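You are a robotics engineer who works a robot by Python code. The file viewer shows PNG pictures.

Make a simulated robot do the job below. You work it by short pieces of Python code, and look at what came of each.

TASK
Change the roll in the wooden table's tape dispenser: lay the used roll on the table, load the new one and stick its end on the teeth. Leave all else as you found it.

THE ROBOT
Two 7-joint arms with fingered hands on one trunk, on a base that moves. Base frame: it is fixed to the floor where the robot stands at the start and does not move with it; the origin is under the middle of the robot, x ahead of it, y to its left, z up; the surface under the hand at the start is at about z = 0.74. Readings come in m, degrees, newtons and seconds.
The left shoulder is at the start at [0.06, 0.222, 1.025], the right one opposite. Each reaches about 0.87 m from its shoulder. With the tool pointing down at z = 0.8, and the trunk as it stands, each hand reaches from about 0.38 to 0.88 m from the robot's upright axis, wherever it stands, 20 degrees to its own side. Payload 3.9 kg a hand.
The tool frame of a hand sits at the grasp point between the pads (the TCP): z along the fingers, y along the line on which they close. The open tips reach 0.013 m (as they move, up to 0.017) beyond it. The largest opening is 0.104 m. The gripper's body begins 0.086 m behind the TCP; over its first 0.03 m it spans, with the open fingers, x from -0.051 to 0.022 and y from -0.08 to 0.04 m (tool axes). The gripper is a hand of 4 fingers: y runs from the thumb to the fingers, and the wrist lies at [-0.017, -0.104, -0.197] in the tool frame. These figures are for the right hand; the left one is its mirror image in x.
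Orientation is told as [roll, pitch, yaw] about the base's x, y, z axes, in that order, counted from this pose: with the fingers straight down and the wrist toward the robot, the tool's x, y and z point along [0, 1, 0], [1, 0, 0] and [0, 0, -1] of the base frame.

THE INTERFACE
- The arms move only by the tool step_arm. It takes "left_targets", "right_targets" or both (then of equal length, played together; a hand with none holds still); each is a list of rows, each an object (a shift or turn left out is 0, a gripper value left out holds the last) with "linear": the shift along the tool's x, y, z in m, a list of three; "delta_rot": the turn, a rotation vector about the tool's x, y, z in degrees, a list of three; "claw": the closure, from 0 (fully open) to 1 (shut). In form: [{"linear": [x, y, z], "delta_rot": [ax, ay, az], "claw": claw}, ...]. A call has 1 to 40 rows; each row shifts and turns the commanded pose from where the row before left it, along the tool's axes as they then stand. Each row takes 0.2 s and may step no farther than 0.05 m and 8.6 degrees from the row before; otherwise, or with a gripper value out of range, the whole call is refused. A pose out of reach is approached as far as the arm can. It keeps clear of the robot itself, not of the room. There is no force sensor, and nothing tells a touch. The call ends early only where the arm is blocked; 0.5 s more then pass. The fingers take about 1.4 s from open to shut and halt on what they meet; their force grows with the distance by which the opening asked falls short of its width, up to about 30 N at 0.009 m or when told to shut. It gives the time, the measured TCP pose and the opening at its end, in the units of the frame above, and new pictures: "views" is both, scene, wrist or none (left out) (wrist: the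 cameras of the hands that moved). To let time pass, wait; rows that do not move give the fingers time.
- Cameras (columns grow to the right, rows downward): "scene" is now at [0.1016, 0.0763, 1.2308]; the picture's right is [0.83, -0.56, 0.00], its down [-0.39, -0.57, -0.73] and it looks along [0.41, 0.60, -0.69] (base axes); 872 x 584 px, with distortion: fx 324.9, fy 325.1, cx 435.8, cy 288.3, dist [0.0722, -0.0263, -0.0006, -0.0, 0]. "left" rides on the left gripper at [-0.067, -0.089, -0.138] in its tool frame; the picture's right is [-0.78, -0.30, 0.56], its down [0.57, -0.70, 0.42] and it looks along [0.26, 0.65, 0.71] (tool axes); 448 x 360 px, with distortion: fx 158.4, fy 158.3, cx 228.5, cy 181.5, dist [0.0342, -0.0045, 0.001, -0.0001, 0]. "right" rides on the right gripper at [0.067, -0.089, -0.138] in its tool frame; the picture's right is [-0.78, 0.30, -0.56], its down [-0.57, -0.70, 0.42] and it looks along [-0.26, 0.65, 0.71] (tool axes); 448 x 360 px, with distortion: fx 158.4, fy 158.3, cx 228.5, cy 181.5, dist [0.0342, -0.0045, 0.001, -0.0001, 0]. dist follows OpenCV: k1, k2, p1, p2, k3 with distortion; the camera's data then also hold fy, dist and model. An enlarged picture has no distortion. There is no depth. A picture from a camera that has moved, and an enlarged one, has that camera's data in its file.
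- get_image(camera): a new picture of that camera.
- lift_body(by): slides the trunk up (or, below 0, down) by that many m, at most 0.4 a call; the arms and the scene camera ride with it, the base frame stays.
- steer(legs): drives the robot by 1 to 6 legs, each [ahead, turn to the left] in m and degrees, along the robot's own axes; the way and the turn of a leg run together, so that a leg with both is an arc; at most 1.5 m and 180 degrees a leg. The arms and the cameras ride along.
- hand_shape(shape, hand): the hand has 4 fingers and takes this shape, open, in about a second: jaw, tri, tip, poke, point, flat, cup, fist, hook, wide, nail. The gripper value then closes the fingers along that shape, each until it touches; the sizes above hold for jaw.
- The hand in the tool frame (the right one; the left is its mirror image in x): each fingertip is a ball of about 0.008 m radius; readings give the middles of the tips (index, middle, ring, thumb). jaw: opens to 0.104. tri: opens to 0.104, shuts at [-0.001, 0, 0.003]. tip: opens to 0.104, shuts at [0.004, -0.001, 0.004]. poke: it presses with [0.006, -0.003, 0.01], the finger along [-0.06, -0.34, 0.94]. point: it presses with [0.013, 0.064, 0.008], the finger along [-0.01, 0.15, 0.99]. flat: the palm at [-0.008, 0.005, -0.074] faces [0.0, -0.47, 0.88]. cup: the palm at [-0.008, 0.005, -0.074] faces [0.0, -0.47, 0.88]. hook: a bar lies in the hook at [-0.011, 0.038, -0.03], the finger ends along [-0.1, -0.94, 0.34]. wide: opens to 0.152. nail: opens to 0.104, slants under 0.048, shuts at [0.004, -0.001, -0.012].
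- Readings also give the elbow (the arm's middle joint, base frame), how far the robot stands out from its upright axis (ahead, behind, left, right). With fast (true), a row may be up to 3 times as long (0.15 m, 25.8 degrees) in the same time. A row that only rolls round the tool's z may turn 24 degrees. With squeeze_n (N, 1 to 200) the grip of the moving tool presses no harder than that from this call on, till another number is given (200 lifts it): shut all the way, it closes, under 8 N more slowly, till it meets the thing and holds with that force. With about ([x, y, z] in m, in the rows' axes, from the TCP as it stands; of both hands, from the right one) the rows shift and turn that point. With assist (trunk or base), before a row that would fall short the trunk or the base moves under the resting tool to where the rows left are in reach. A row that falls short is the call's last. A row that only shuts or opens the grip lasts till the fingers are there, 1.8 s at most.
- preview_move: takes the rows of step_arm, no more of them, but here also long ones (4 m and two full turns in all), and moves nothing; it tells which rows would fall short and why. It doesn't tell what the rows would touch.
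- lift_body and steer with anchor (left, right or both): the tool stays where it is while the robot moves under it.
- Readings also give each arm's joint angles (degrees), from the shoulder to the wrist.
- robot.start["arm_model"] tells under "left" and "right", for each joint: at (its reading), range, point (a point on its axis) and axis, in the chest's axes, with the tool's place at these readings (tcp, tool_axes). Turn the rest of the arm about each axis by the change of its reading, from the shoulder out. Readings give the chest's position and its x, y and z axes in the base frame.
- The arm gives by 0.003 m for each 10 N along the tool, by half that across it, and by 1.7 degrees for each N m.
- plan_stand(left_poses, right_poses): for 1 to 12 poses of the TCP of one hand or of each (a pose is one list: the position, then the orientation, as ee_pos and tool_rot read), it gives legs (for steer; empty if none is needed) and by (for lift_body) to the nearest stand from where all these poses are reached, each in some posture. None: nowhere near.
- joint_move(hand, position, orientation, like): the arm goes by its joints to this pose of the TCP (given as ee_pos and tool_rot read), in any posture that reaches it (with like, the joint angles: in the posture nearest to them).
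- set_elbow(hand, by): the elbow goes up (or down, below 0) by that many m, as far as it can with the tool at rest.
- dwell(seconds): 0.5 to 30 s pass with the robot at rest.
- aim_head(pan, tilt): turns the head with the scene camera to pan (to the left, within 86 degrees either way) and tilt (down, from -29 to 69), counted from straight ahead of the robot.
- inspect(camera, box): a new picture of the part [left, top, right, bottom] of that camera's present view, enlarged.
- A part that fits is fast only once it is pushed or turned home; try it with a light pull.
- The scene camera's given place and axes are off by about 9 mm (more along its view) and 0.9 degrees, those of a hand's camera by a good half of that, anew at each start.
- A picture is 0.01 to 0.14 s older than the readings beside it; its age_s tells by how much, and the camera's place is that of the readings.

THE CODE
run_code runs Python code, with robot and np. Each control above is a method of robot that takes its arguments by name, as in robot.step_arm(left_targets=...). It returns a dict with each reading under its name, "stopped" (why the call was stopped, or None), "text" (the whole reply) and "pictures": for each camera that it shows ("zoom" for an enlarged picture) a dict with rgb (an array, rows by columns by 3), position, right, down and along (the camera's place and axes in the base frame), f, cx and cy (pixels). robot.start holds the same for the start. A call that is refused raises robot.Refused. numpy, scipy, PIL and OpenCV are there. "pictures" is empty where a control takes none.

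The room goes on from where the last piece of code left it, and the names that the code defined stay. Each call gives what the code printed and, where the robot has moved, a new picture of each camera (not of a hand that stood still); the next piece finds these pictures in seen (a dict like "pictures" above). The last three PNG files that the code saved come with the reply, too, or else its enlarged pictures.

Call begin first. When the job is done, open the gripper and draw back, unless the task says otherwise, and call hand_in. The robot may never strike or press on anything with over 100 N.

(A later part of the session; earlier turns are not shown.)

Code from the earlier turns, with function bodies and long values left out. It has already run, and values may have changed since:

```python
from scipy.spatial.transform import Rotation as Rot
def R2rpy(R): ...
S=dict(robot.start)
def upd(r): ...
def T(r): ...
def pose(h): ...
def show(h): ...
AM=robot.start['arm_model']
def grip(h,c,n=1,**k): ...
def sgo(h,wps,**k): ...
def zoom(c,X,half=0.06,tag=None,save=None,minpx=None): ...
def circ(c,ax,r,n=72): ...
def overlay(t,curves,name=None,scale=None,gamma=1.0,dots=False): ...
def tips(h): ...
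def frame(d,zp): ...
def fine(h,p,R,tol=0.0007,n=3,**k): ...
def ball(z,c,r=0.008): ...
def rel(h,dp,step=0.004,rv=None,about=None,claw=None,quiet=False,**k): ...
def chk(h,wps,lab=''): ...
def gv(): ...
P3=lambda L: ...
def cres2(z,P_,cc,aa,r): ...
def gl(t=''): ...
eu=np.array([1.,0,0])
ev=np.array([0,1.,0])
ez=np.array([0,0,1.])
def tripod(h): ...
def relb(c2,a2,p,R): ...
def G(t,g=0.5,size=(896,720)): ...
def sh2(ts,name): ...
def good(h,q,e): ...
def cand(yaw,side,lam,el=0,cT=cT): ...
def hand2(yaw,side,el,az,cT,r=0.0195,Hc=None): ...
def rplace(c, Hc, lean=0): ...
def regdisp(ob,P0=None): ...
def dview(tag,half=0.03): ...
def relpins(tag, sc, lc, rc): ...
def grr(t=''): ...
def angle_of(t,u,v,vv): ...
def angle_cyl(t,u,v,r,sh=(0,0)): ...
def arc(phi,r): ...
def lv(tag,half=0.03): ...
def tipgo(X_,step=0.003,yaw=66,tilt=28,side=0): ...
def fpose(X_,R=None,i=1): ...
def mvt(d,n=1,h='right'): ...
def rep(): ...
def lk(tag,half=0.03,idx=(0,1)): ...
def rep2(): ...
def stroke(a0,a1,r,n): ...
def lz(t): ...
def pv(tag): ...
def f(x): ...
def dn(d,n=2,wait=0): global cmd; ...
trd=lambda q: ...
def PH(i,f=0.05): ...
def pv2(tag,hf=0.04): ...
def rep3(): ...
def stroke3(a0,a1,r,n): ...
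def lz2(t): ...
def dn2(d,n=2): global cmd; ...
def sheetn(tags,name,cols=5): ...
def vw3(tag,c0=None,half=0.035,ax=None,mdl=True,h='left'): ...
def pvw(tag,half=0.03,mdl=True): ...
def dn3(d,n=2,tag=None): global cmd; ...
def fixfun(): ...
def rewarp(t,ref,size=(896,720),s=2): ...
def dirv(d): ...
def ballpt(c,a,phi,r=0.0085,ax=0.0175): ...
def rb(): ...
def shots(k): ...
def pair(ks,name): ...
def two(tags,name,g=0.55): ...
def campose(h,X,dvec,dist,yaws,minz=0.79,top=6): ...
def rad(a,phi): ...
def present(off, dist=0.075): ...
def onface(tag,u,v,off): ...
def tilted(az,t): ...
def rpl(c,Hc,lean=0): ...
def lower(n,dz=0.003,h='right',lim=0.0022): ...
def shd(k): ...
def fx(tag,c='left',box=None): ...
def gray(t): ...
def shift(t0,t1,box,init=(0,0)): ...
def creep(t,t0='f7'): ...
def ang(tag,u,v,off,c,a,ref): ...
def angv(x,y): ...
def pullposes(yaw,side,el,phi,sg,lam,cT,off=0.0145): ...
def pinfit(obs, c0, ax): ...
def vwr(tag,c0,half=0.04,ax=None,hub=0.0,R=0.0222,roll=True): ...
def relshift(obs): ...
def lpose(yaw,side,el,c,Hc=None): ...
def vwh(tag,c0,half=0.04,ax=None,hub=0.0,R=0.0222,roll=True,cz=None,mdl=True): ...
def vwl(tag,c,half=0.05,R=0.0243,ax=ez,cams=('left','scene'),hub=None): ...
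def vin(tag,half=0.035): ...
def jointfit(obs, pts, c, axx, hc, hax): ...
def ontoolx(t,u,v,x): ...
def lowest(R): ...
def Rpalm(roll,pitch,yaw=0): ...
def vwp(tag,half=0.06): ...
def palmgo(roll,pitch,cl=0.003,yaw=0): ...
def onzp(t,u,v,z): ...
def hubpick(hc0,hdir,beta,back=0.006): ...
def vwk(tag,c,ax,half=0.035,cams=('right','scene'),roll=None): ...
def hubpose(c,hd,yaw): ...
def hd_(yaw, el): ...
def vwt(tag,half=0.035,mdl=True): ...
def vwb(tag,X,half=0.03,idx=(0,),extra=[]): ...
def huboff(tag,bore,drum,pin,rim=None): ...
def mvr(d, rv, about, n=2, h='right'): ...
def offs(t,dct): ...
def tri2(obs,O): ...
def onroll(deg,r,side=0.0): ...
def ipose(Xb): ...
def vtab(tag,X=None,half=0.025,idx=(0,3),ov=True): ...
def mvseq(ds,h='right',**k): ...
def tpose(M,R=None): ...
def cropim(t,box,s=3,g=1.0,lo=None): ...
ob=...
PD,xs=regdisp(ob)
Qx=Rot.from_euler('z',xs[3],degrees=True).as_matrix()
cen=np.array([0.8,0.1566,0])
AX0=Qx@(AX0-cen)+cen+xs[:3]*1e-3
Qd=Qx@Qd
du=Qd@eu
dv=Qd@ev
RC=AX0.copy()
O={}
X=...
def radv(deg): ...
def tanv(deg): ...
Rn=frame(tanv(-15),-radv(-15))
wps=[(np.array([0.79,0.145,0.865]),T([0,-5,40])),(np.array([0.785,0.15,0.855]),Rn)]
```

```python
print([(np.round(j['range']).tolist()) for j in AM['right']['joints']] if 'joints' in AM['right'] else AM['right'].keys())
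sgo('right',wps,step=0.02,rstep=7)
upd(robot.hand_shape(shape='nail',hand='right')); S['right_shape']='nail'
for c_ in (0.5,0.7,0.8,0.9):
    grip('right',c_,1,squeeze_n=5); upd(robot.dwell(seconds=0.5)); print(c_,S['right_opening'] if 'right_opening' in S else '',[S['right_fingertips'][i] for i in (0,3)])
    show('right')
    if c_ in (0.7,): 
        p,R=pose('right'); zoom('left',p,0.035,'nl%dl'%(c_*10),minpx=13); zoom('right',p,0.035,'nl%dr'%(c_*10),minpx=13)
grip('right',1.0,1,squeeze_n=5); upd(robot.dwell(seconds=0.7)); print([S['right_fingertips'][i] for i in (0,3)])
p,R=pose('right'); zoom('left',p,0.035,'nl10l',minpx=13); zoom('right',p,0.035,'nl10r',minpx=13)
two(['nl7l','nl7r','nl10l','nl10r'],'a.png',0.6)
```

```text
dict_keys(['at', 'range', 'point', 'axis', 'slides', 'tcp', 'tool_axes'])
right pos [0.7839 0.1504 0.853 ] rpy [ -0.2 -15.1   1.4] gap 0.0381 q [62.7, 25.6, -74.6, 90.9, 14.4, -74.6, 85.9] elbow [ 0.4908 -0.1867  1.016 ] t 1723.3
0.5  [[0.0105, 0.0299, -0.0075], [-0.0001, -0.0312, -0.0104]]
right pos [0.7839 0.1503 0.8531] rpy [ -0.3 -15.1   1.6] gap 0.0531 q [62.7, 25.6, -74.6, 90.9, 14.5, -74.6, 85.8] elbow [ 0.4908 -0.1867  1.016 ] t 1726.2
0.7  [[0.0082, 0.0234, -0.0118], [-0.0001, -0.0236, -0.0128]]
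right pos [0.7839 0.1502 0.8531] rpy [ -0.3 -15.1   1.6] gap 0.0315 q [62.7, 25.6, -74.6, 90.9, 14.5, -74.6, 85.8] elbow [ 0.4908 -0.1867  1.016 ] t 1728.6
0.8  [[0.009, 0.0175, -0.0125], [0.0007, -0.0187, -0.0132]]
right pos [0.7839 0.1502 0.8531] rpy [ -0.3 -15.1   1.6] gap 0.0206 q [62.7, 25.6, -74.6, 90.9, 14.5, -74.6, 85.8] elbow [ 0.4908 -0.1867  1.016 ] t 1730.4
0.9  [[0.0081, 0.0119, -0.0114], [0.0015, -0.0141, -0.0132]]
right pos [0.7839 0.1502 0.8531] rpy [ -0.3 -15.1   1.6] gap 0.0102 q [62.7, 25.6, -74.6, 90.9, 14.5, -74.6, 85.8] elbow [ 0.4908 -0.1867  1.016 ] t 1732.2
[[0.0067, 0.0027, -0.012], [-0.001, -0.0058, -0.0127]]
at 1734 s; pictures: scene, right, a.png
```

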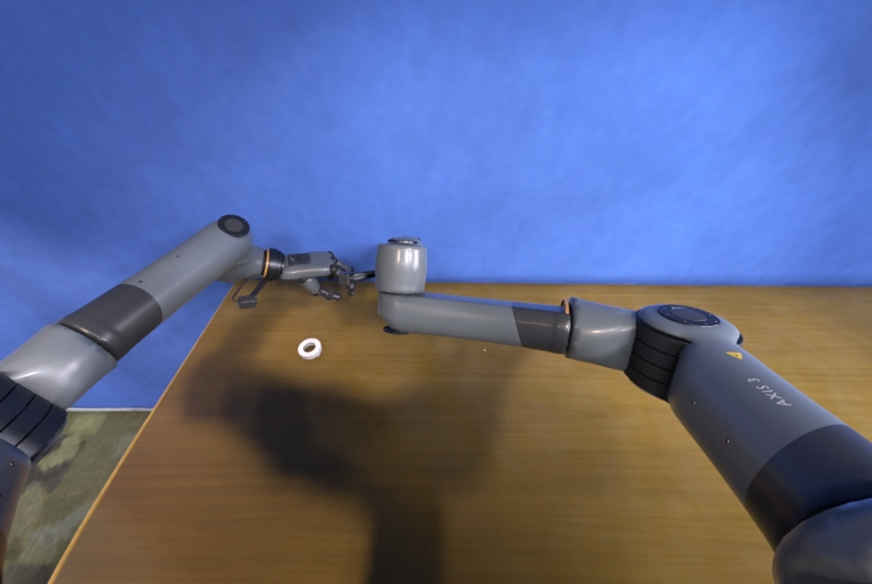

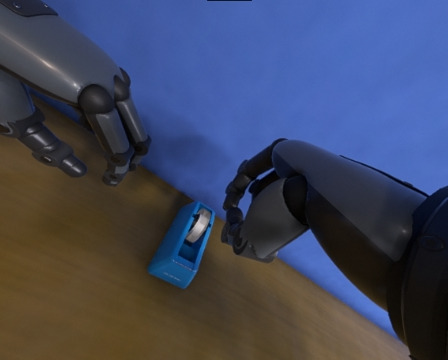

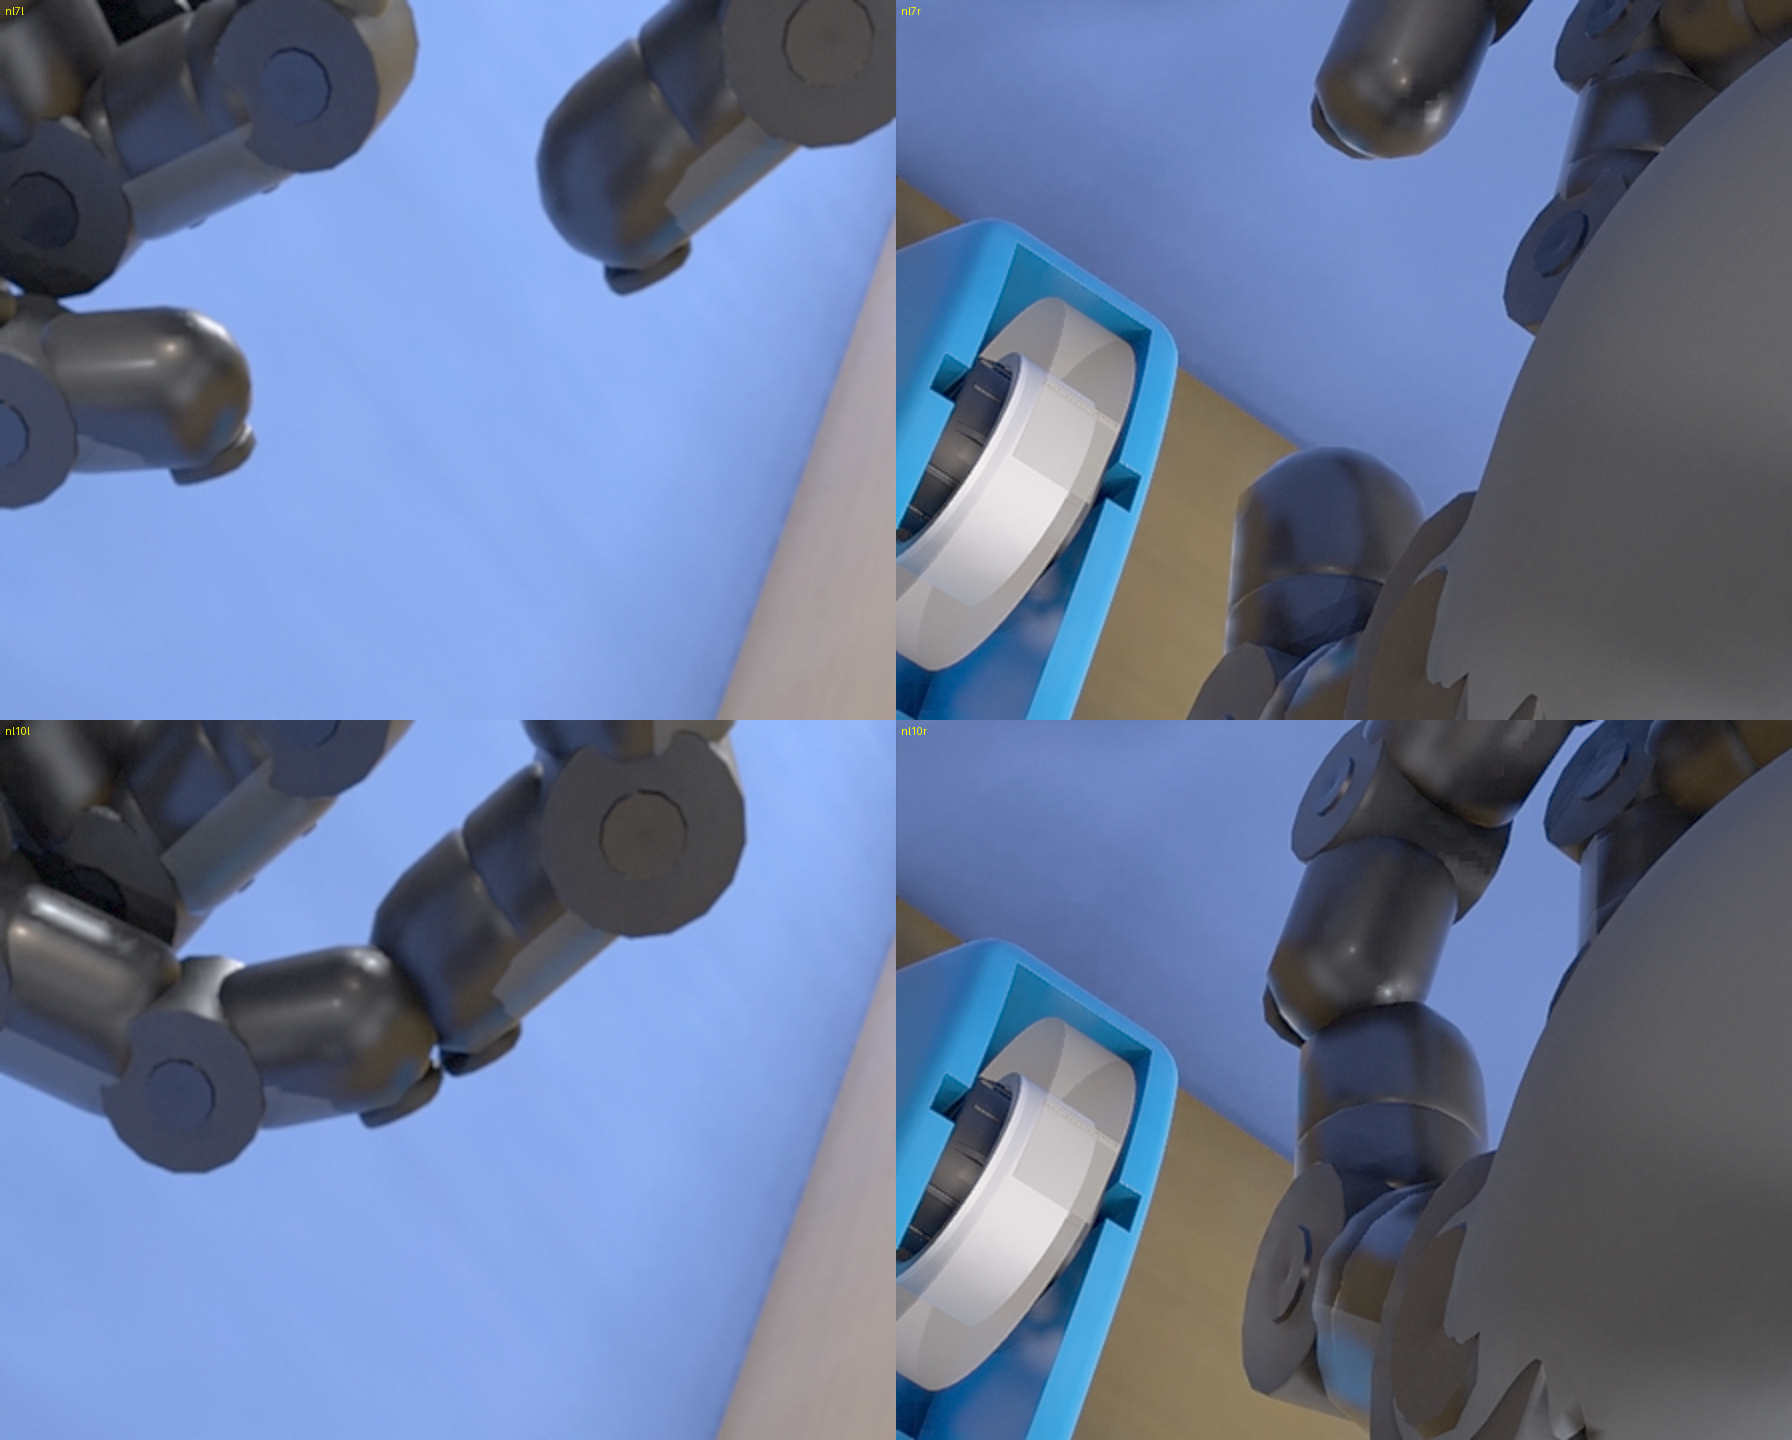

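```python
grip('right',0.82,1,squeeze_n=5); upd(robot.dwell(seconds=0.5))
MN=np.array([0.003,-0.0015,-0.003])
Rn=frame(tanv(-18),-radv(-18))
def npose(M,R=None):
    R=Rn if R is None else R; return np.array(M)-R@MN
fine('right',npose(onroll(-20,0.045)),Rn,step=0.01)
fine('right',npose(onroll(-20,0.028)),Rn,step=0.004)
def vlr(tag,X=None,half=0.022,ov=True,g=0.6):
    X=onroll(-18,0.026) if X is None else X
    for cn,nm in (('left','a.png'),('right','b.png')):
        z=zoom(cn,X,half,tag+cn[0],minpx=13); tp=tips('right')
        overlay(z,([(ball(z,tp[i]),(255,0,255)) for i in (0,3)]+[(circ(RC+s*0.006*dv,dv,0.0243),(255,0,0)) for s in (-1,1)]) if ov else [],nm,gamma=g)
print((np.array(tips('right'))[[0,3]]-AX0)@Qd*1e3)
vlr('np0')
```

```text
right pos [0.7984 0.1526 0.8161] rpy [ -0.3 -18.    1.4] gap 0.0188 q [61.0, 23.4, -78.2, 84.4, 8.3, -69.1, 89.9] elbow [ 0.489  -0.1792  1.0041] t 1738.4
right pos [0.8035 0.1513 0.7998] rpy [  0.2 -18.    1.2] gap 0.0188 q [60.0, 22.3, -78.8, 81.4, 7.0, -66.7, 90.9] elbow [ 0.4815 -0.1747  0.9964] t 1740.3
[[  3.8767   5.8822  39.6984]
 [-29.1717  -2.9767  30.9381]]
at 1740 s; pictures: scene, right, a.png, b.png
```

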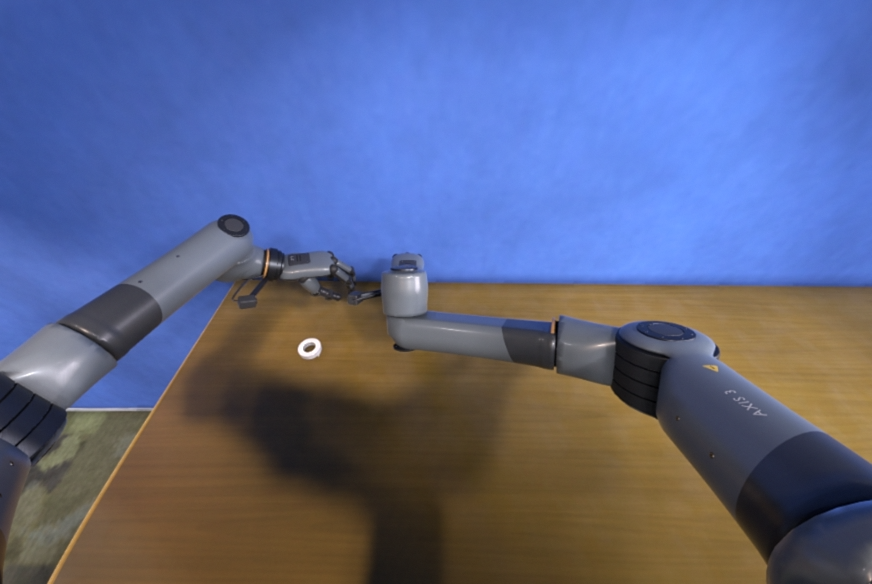

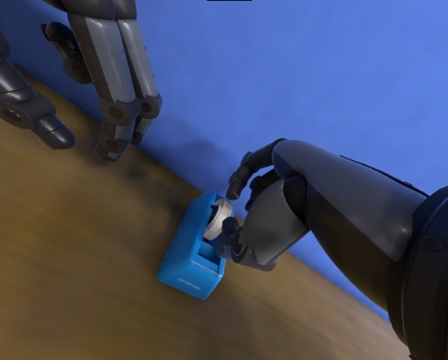

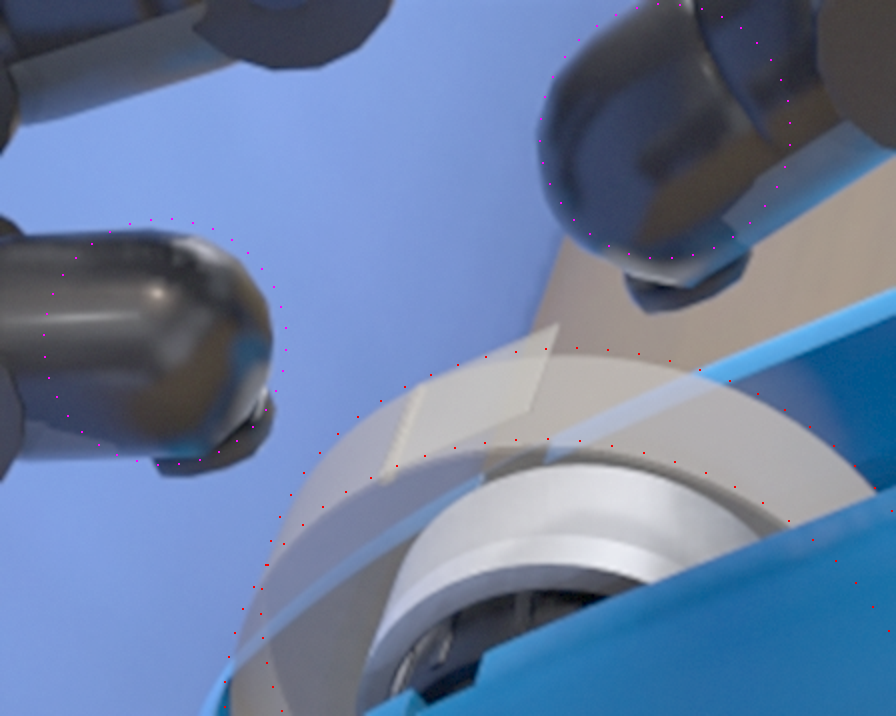

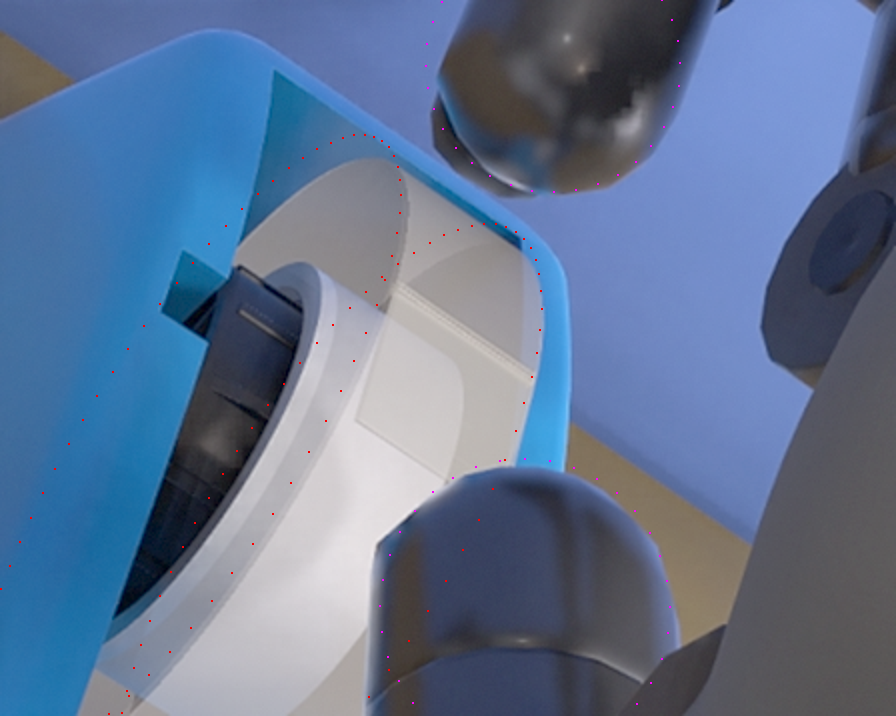

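```python
mvt(-0.003*radv(-20)-0.001*dv,3)
grip('right',0.92,1,squeeze_n=5); upd(robot.dwell(seconds=0.6)); show('right')
print((np.array(tips('right'))[[0,3]]-AX0)@Qd*1e3)
vlr('np1',half=0.018)
```

```text
right pos [0.8043 0.1509 0.7959] rpy [  0.3 -18.    1.2] gap 0.0088 q [59.7, 22.2, -78.9, 80.7, 6.8, -66.1, 91.0] elbow [ 0.4815 -0.1755  0.9933] t 1743.0
[[  0.3655   3.8709  35.3644]
 [-23.1691  -3.0291  28.7405]]
at 1743 s; pictures: scene, right, a.png, b.png
```

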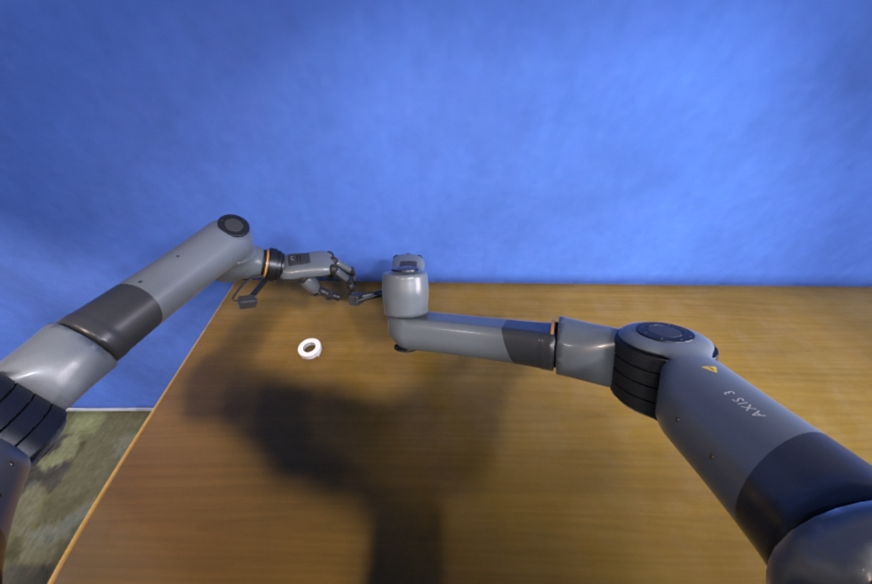

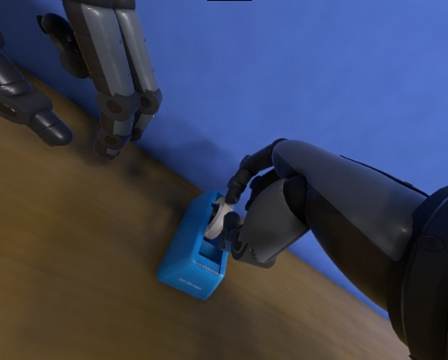

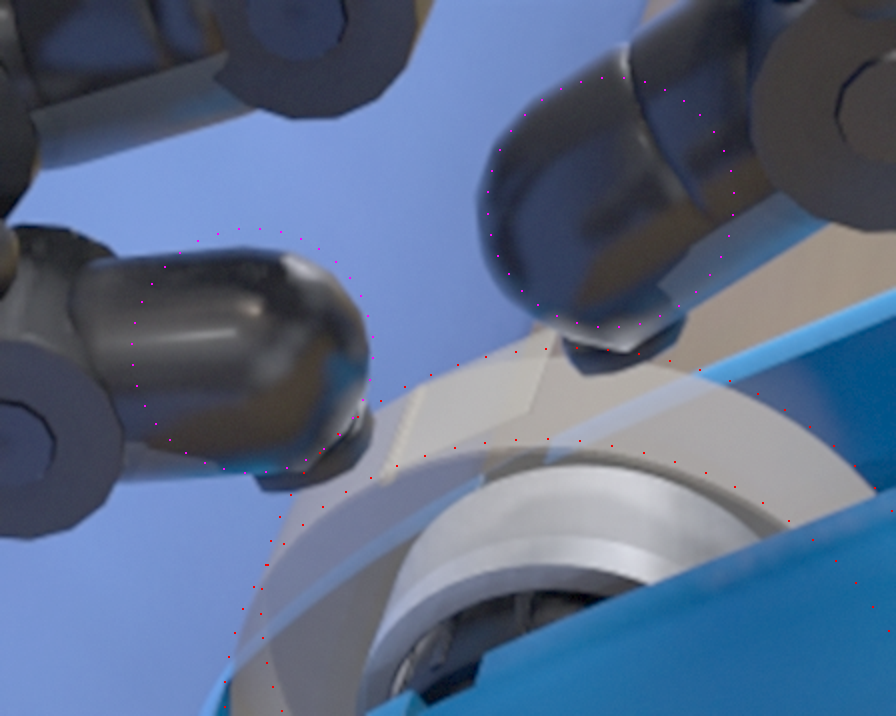

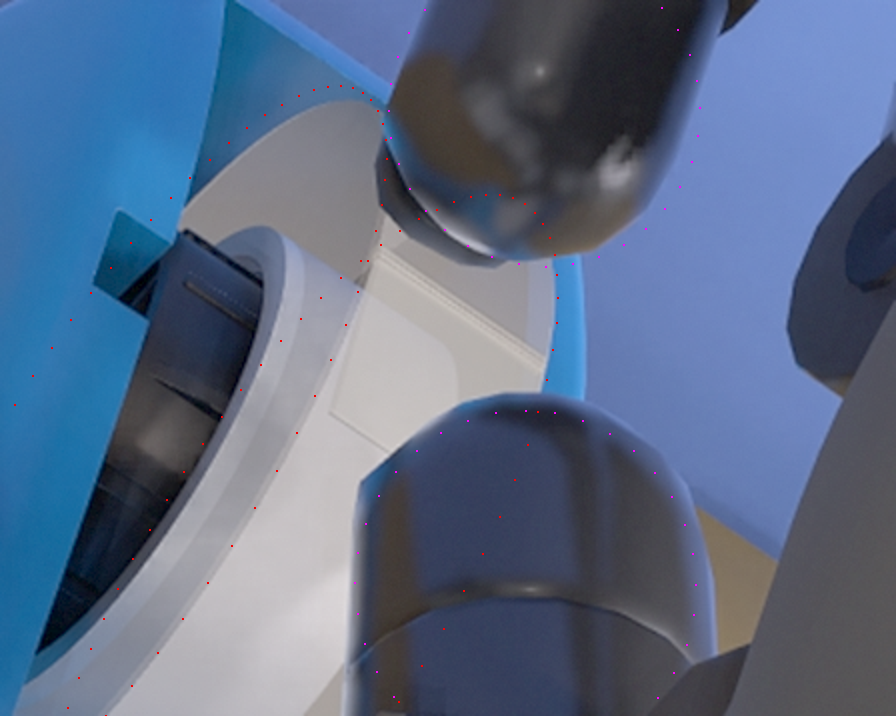

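```python
mvt(-0.001*radv(-20),2)
grip('right',1.0,1,squeeze_n=5); upd(robot.dwell(seconds=0.9)); show('right')
print((np.array(tips('right'))[[0,3]]-AX0)@Qd*1e3)
vlr('np2',half=0.018,ov=False)
```

```text
right pos [0.8044 0.1506 0.7954] rpy [  0.3 -18.1   1.2] gap 0.0 q [59.7, 22.1, -78.9, 80.6, 6.7, -66.0, 91.1] elbow [ 0.4805 -0.1764  0.9949] t 1745.3
[[ -7.5588   2.8452  32.9905]
 [-18.0619  -2.9083  29.6392]]
at 1745 s; pictures: scene, right, a.png, b.png
```

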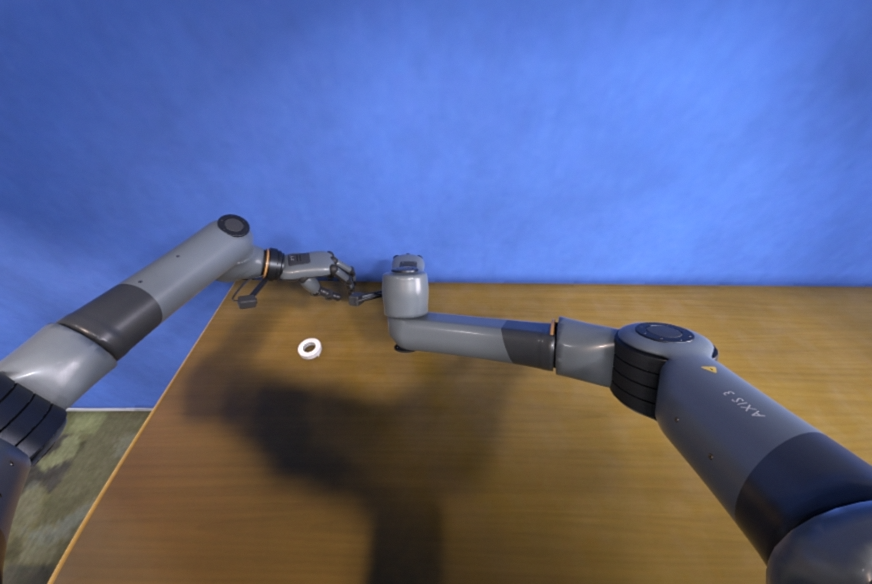

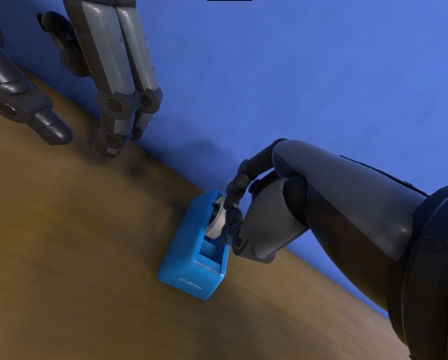

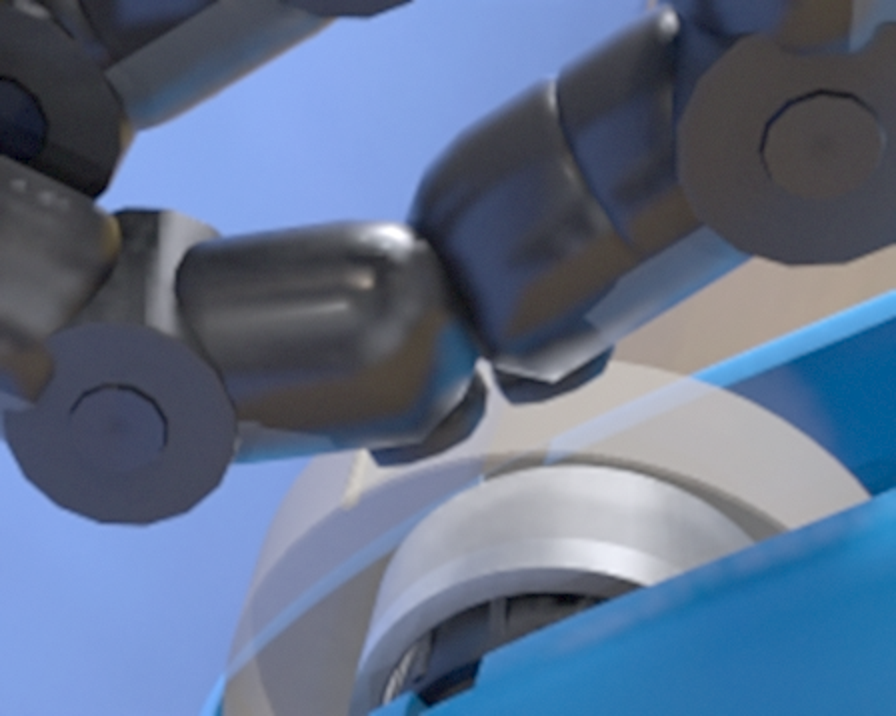

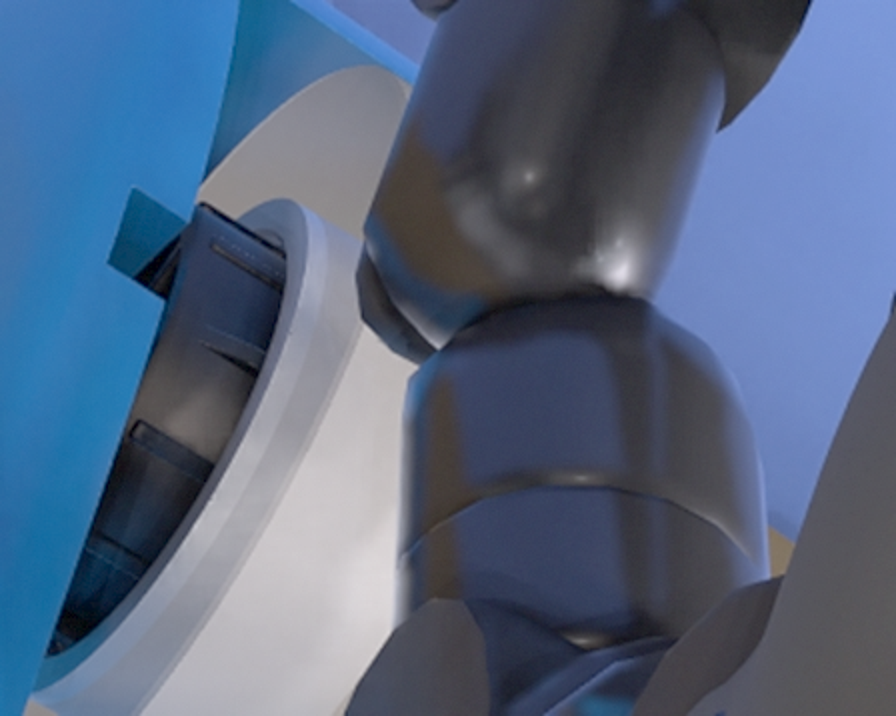

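```python
mvseq([0.001*radv(-25)]*6); show('right')
vlr('np3',half=0.018,ov=False)
```

```text
right pos [0.8015 0.1516 0.7994] rpy [  0.3 -18.1   1.2] gap 0.0 q [59.6, 22.5, -78.6, 81.9, 6.8, -66.9, 90.8] elbow [ 0.4827 -0.1772  0.9957] t 1746.8
at 1747 s; pictures: scene, right, a.png, b.png
```

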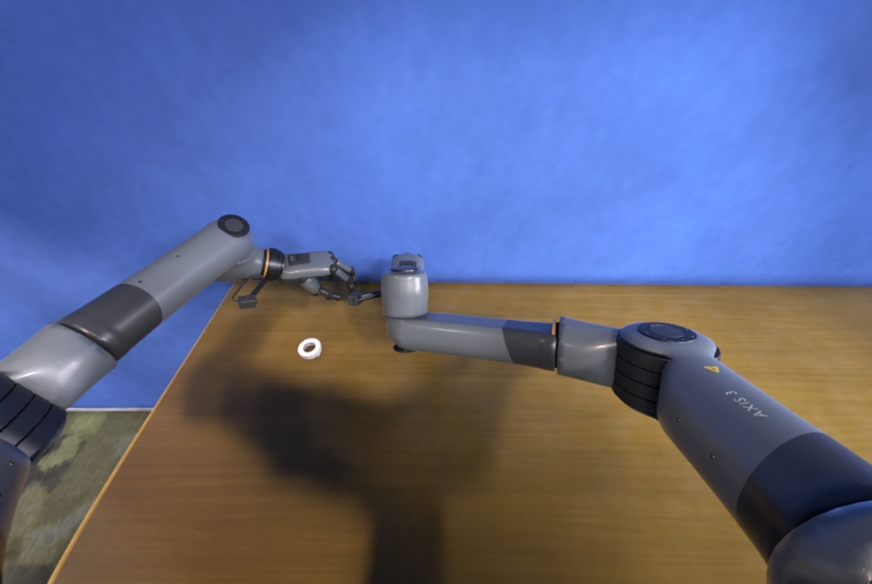

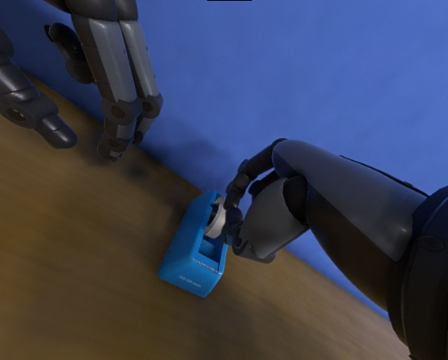

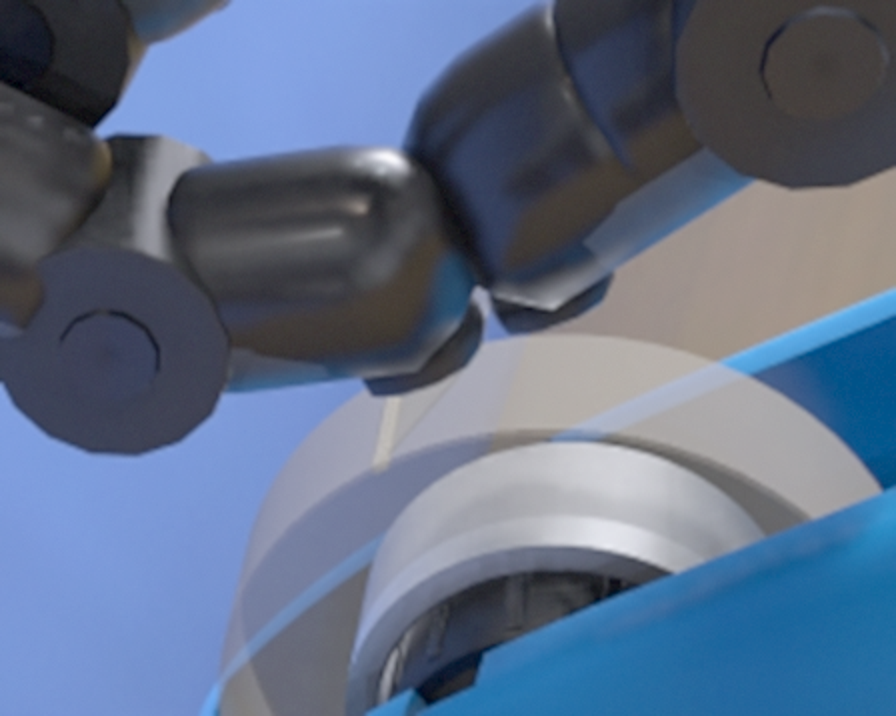

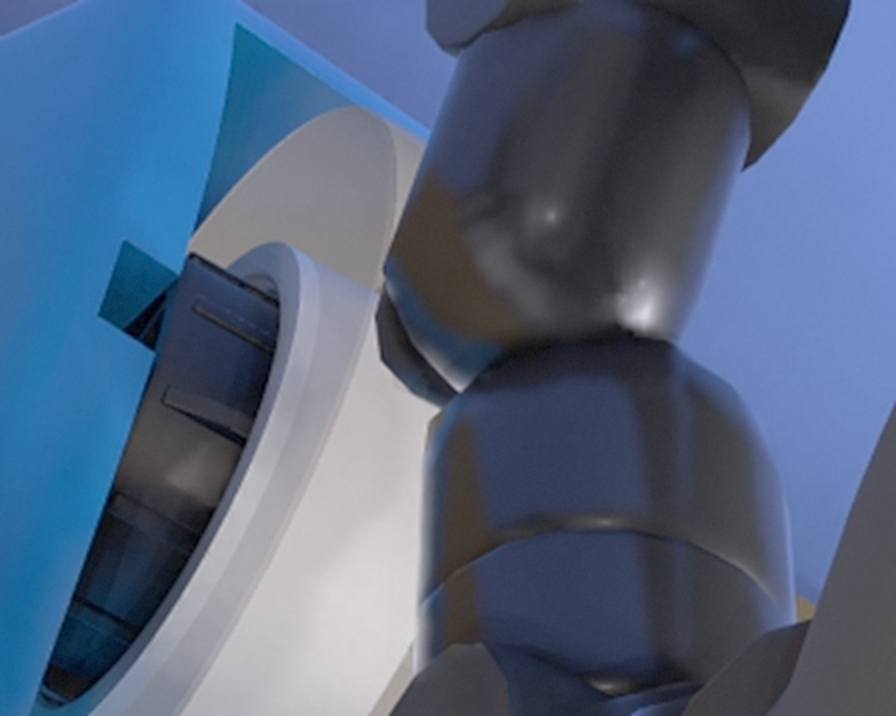

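```python
def meet():
    p,R=pose('right'); return Qd.T@(p+R@MN-AX0)*1e3
print(meet())
def tomeet(x,z,step=1.0,y=None):
    m=meet(); d=np.array([x-m[0],0 if y is None else y-m[1],z-m[2]]); n=max(1,int(np.ceil(np.linalg.norm(d)/step)))
    mvseq([Qd@d*1e-3/n]*n); print('meet',meet().round(1))
tomeet(-20,21.5)
vlr('np4',X=onroll(-35,0.024),half=0.024,ov=True)
```

```text
[-11.8605   0.002   26.1004]
meet [-20.5  -0.2  22.2]
at 1749 s; pictures: scene, right, a.png, b.png
```

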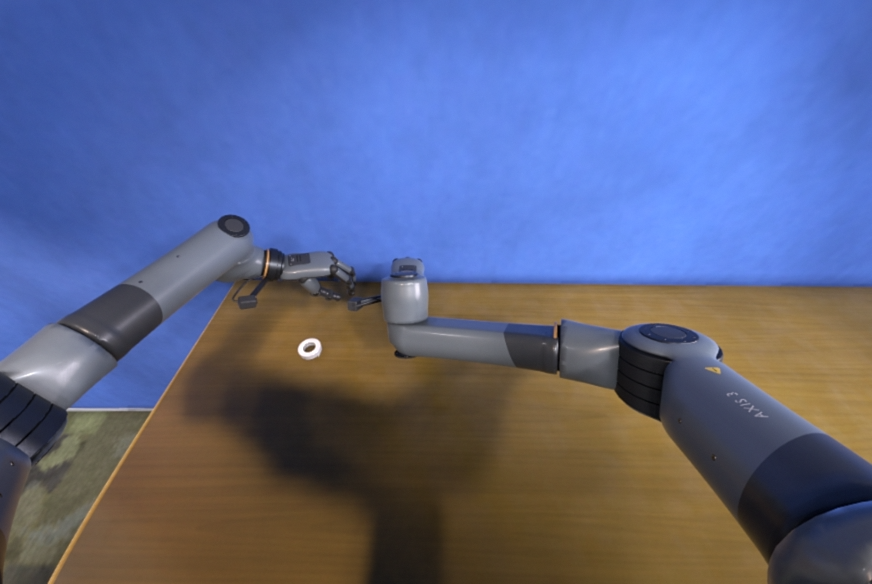

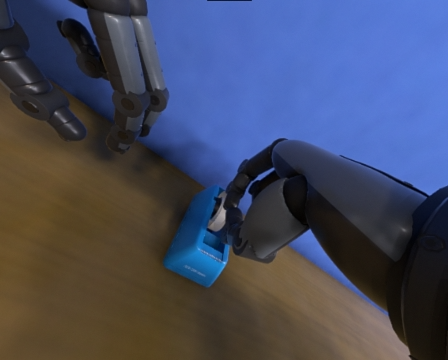

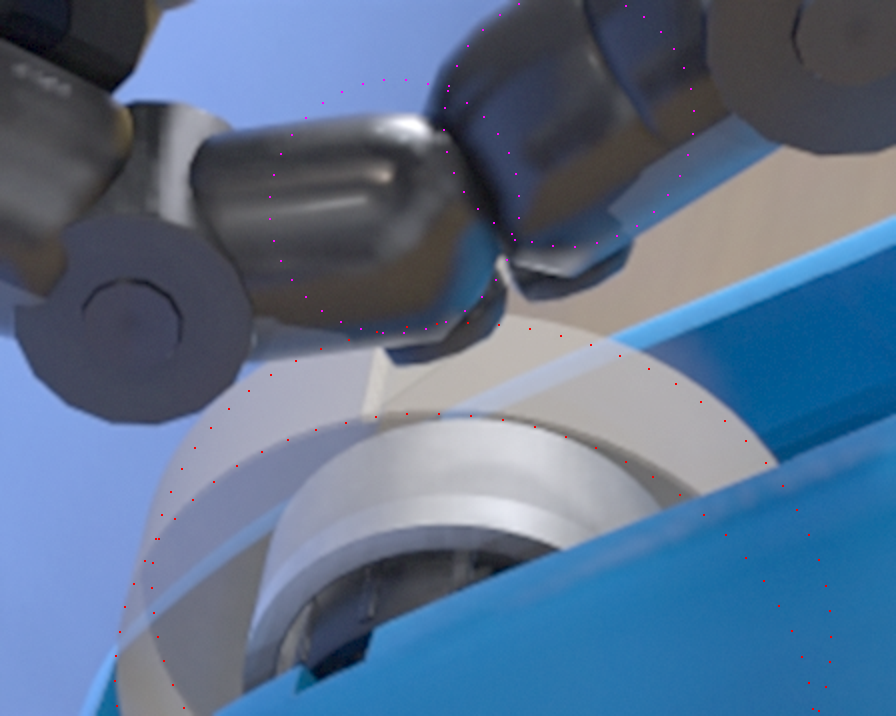

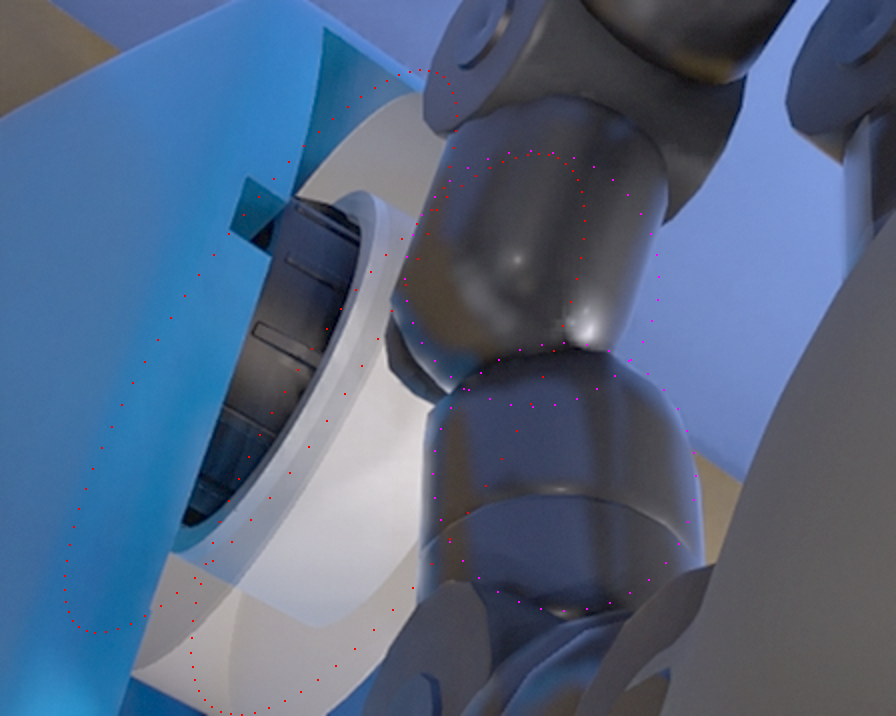

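```python
tomeet(-32,17.5)
vlr('np5',X=AX0-0.028*du+0.018*ez,half=0.03,ov=True)
```

```text
meet [-29.9  -1.7  18.2]
at 1752 s; pictures: scene, right, a.png, b.png
```

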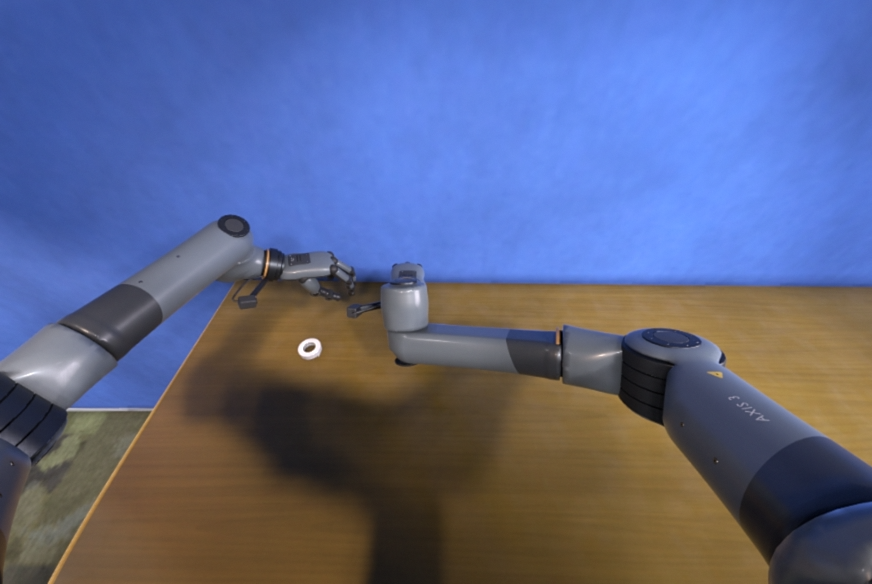

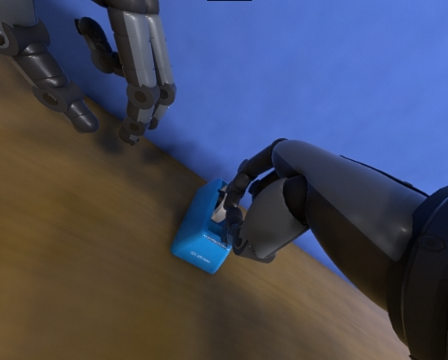

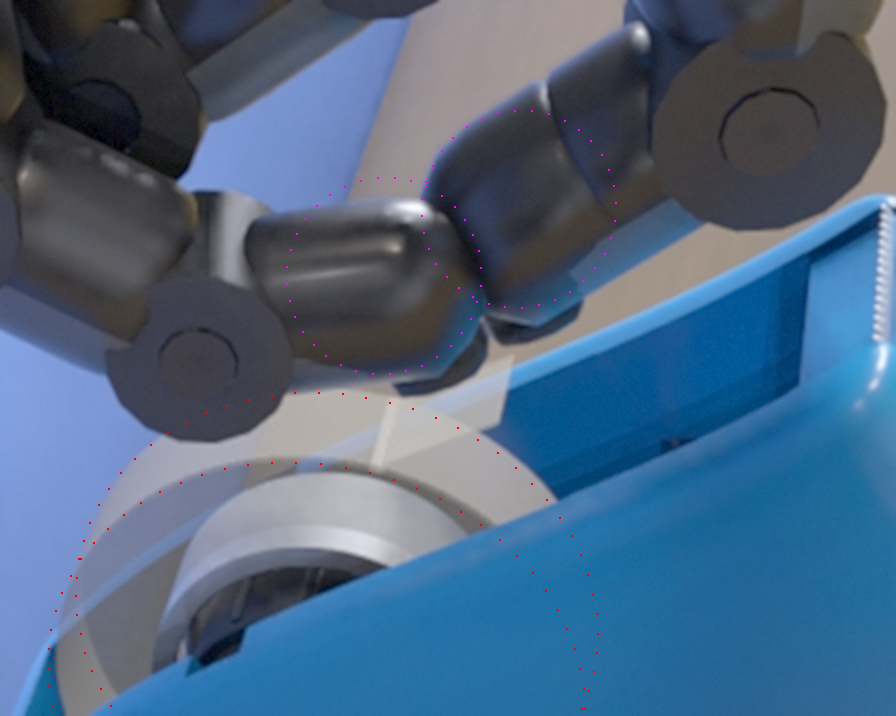

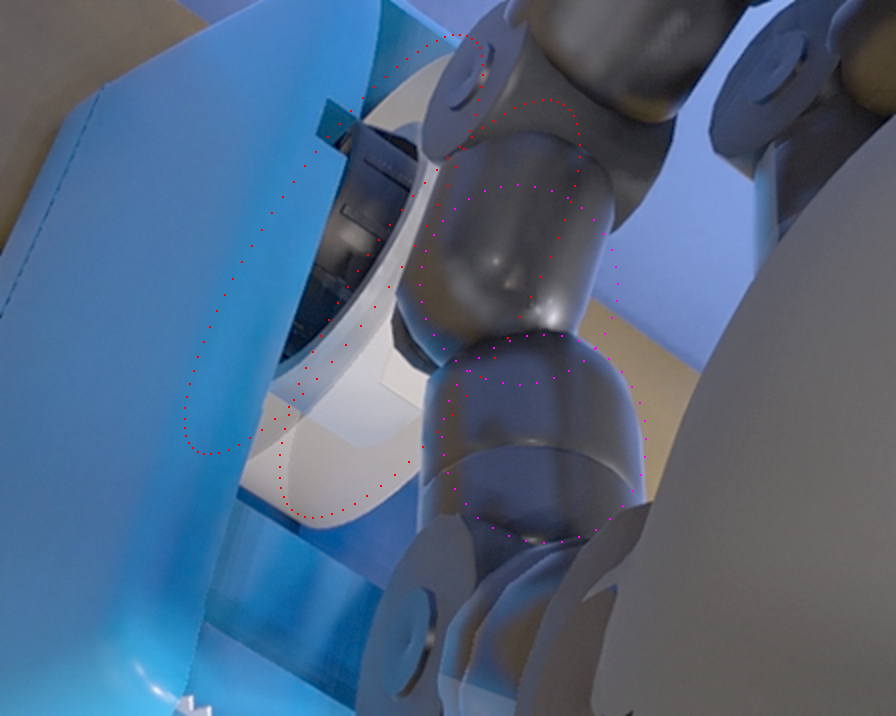

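```python
show('right'); print(S['right_fingertips'])
vlr('np6',X=AX0-0.026*du+0.018*ez,half=0.016,ov=False,g=0.75)
two(['np2l','np3l','np4l','np6l'],'c.png',0.9)
```

```text
right pos [0.7834 0.1495 0.7915] rpy [  0.4 -18.    1.2] gap 0.0 q [58.1, 23.5, -79.9, 85.3, 4.9, -68.9, 92.7] elbow [ 0.4786 -0.1848  0.9907] t 1752.4
[[0.007, 0.0032, -0.0129], [-0.0119, -0.0023, -0.056], [-0.0297, -0.0049, -0.0628], [0.0005, -0.0076, -0.0129]]
at 1752 s; pictures: a.png, b.png, c.png
```

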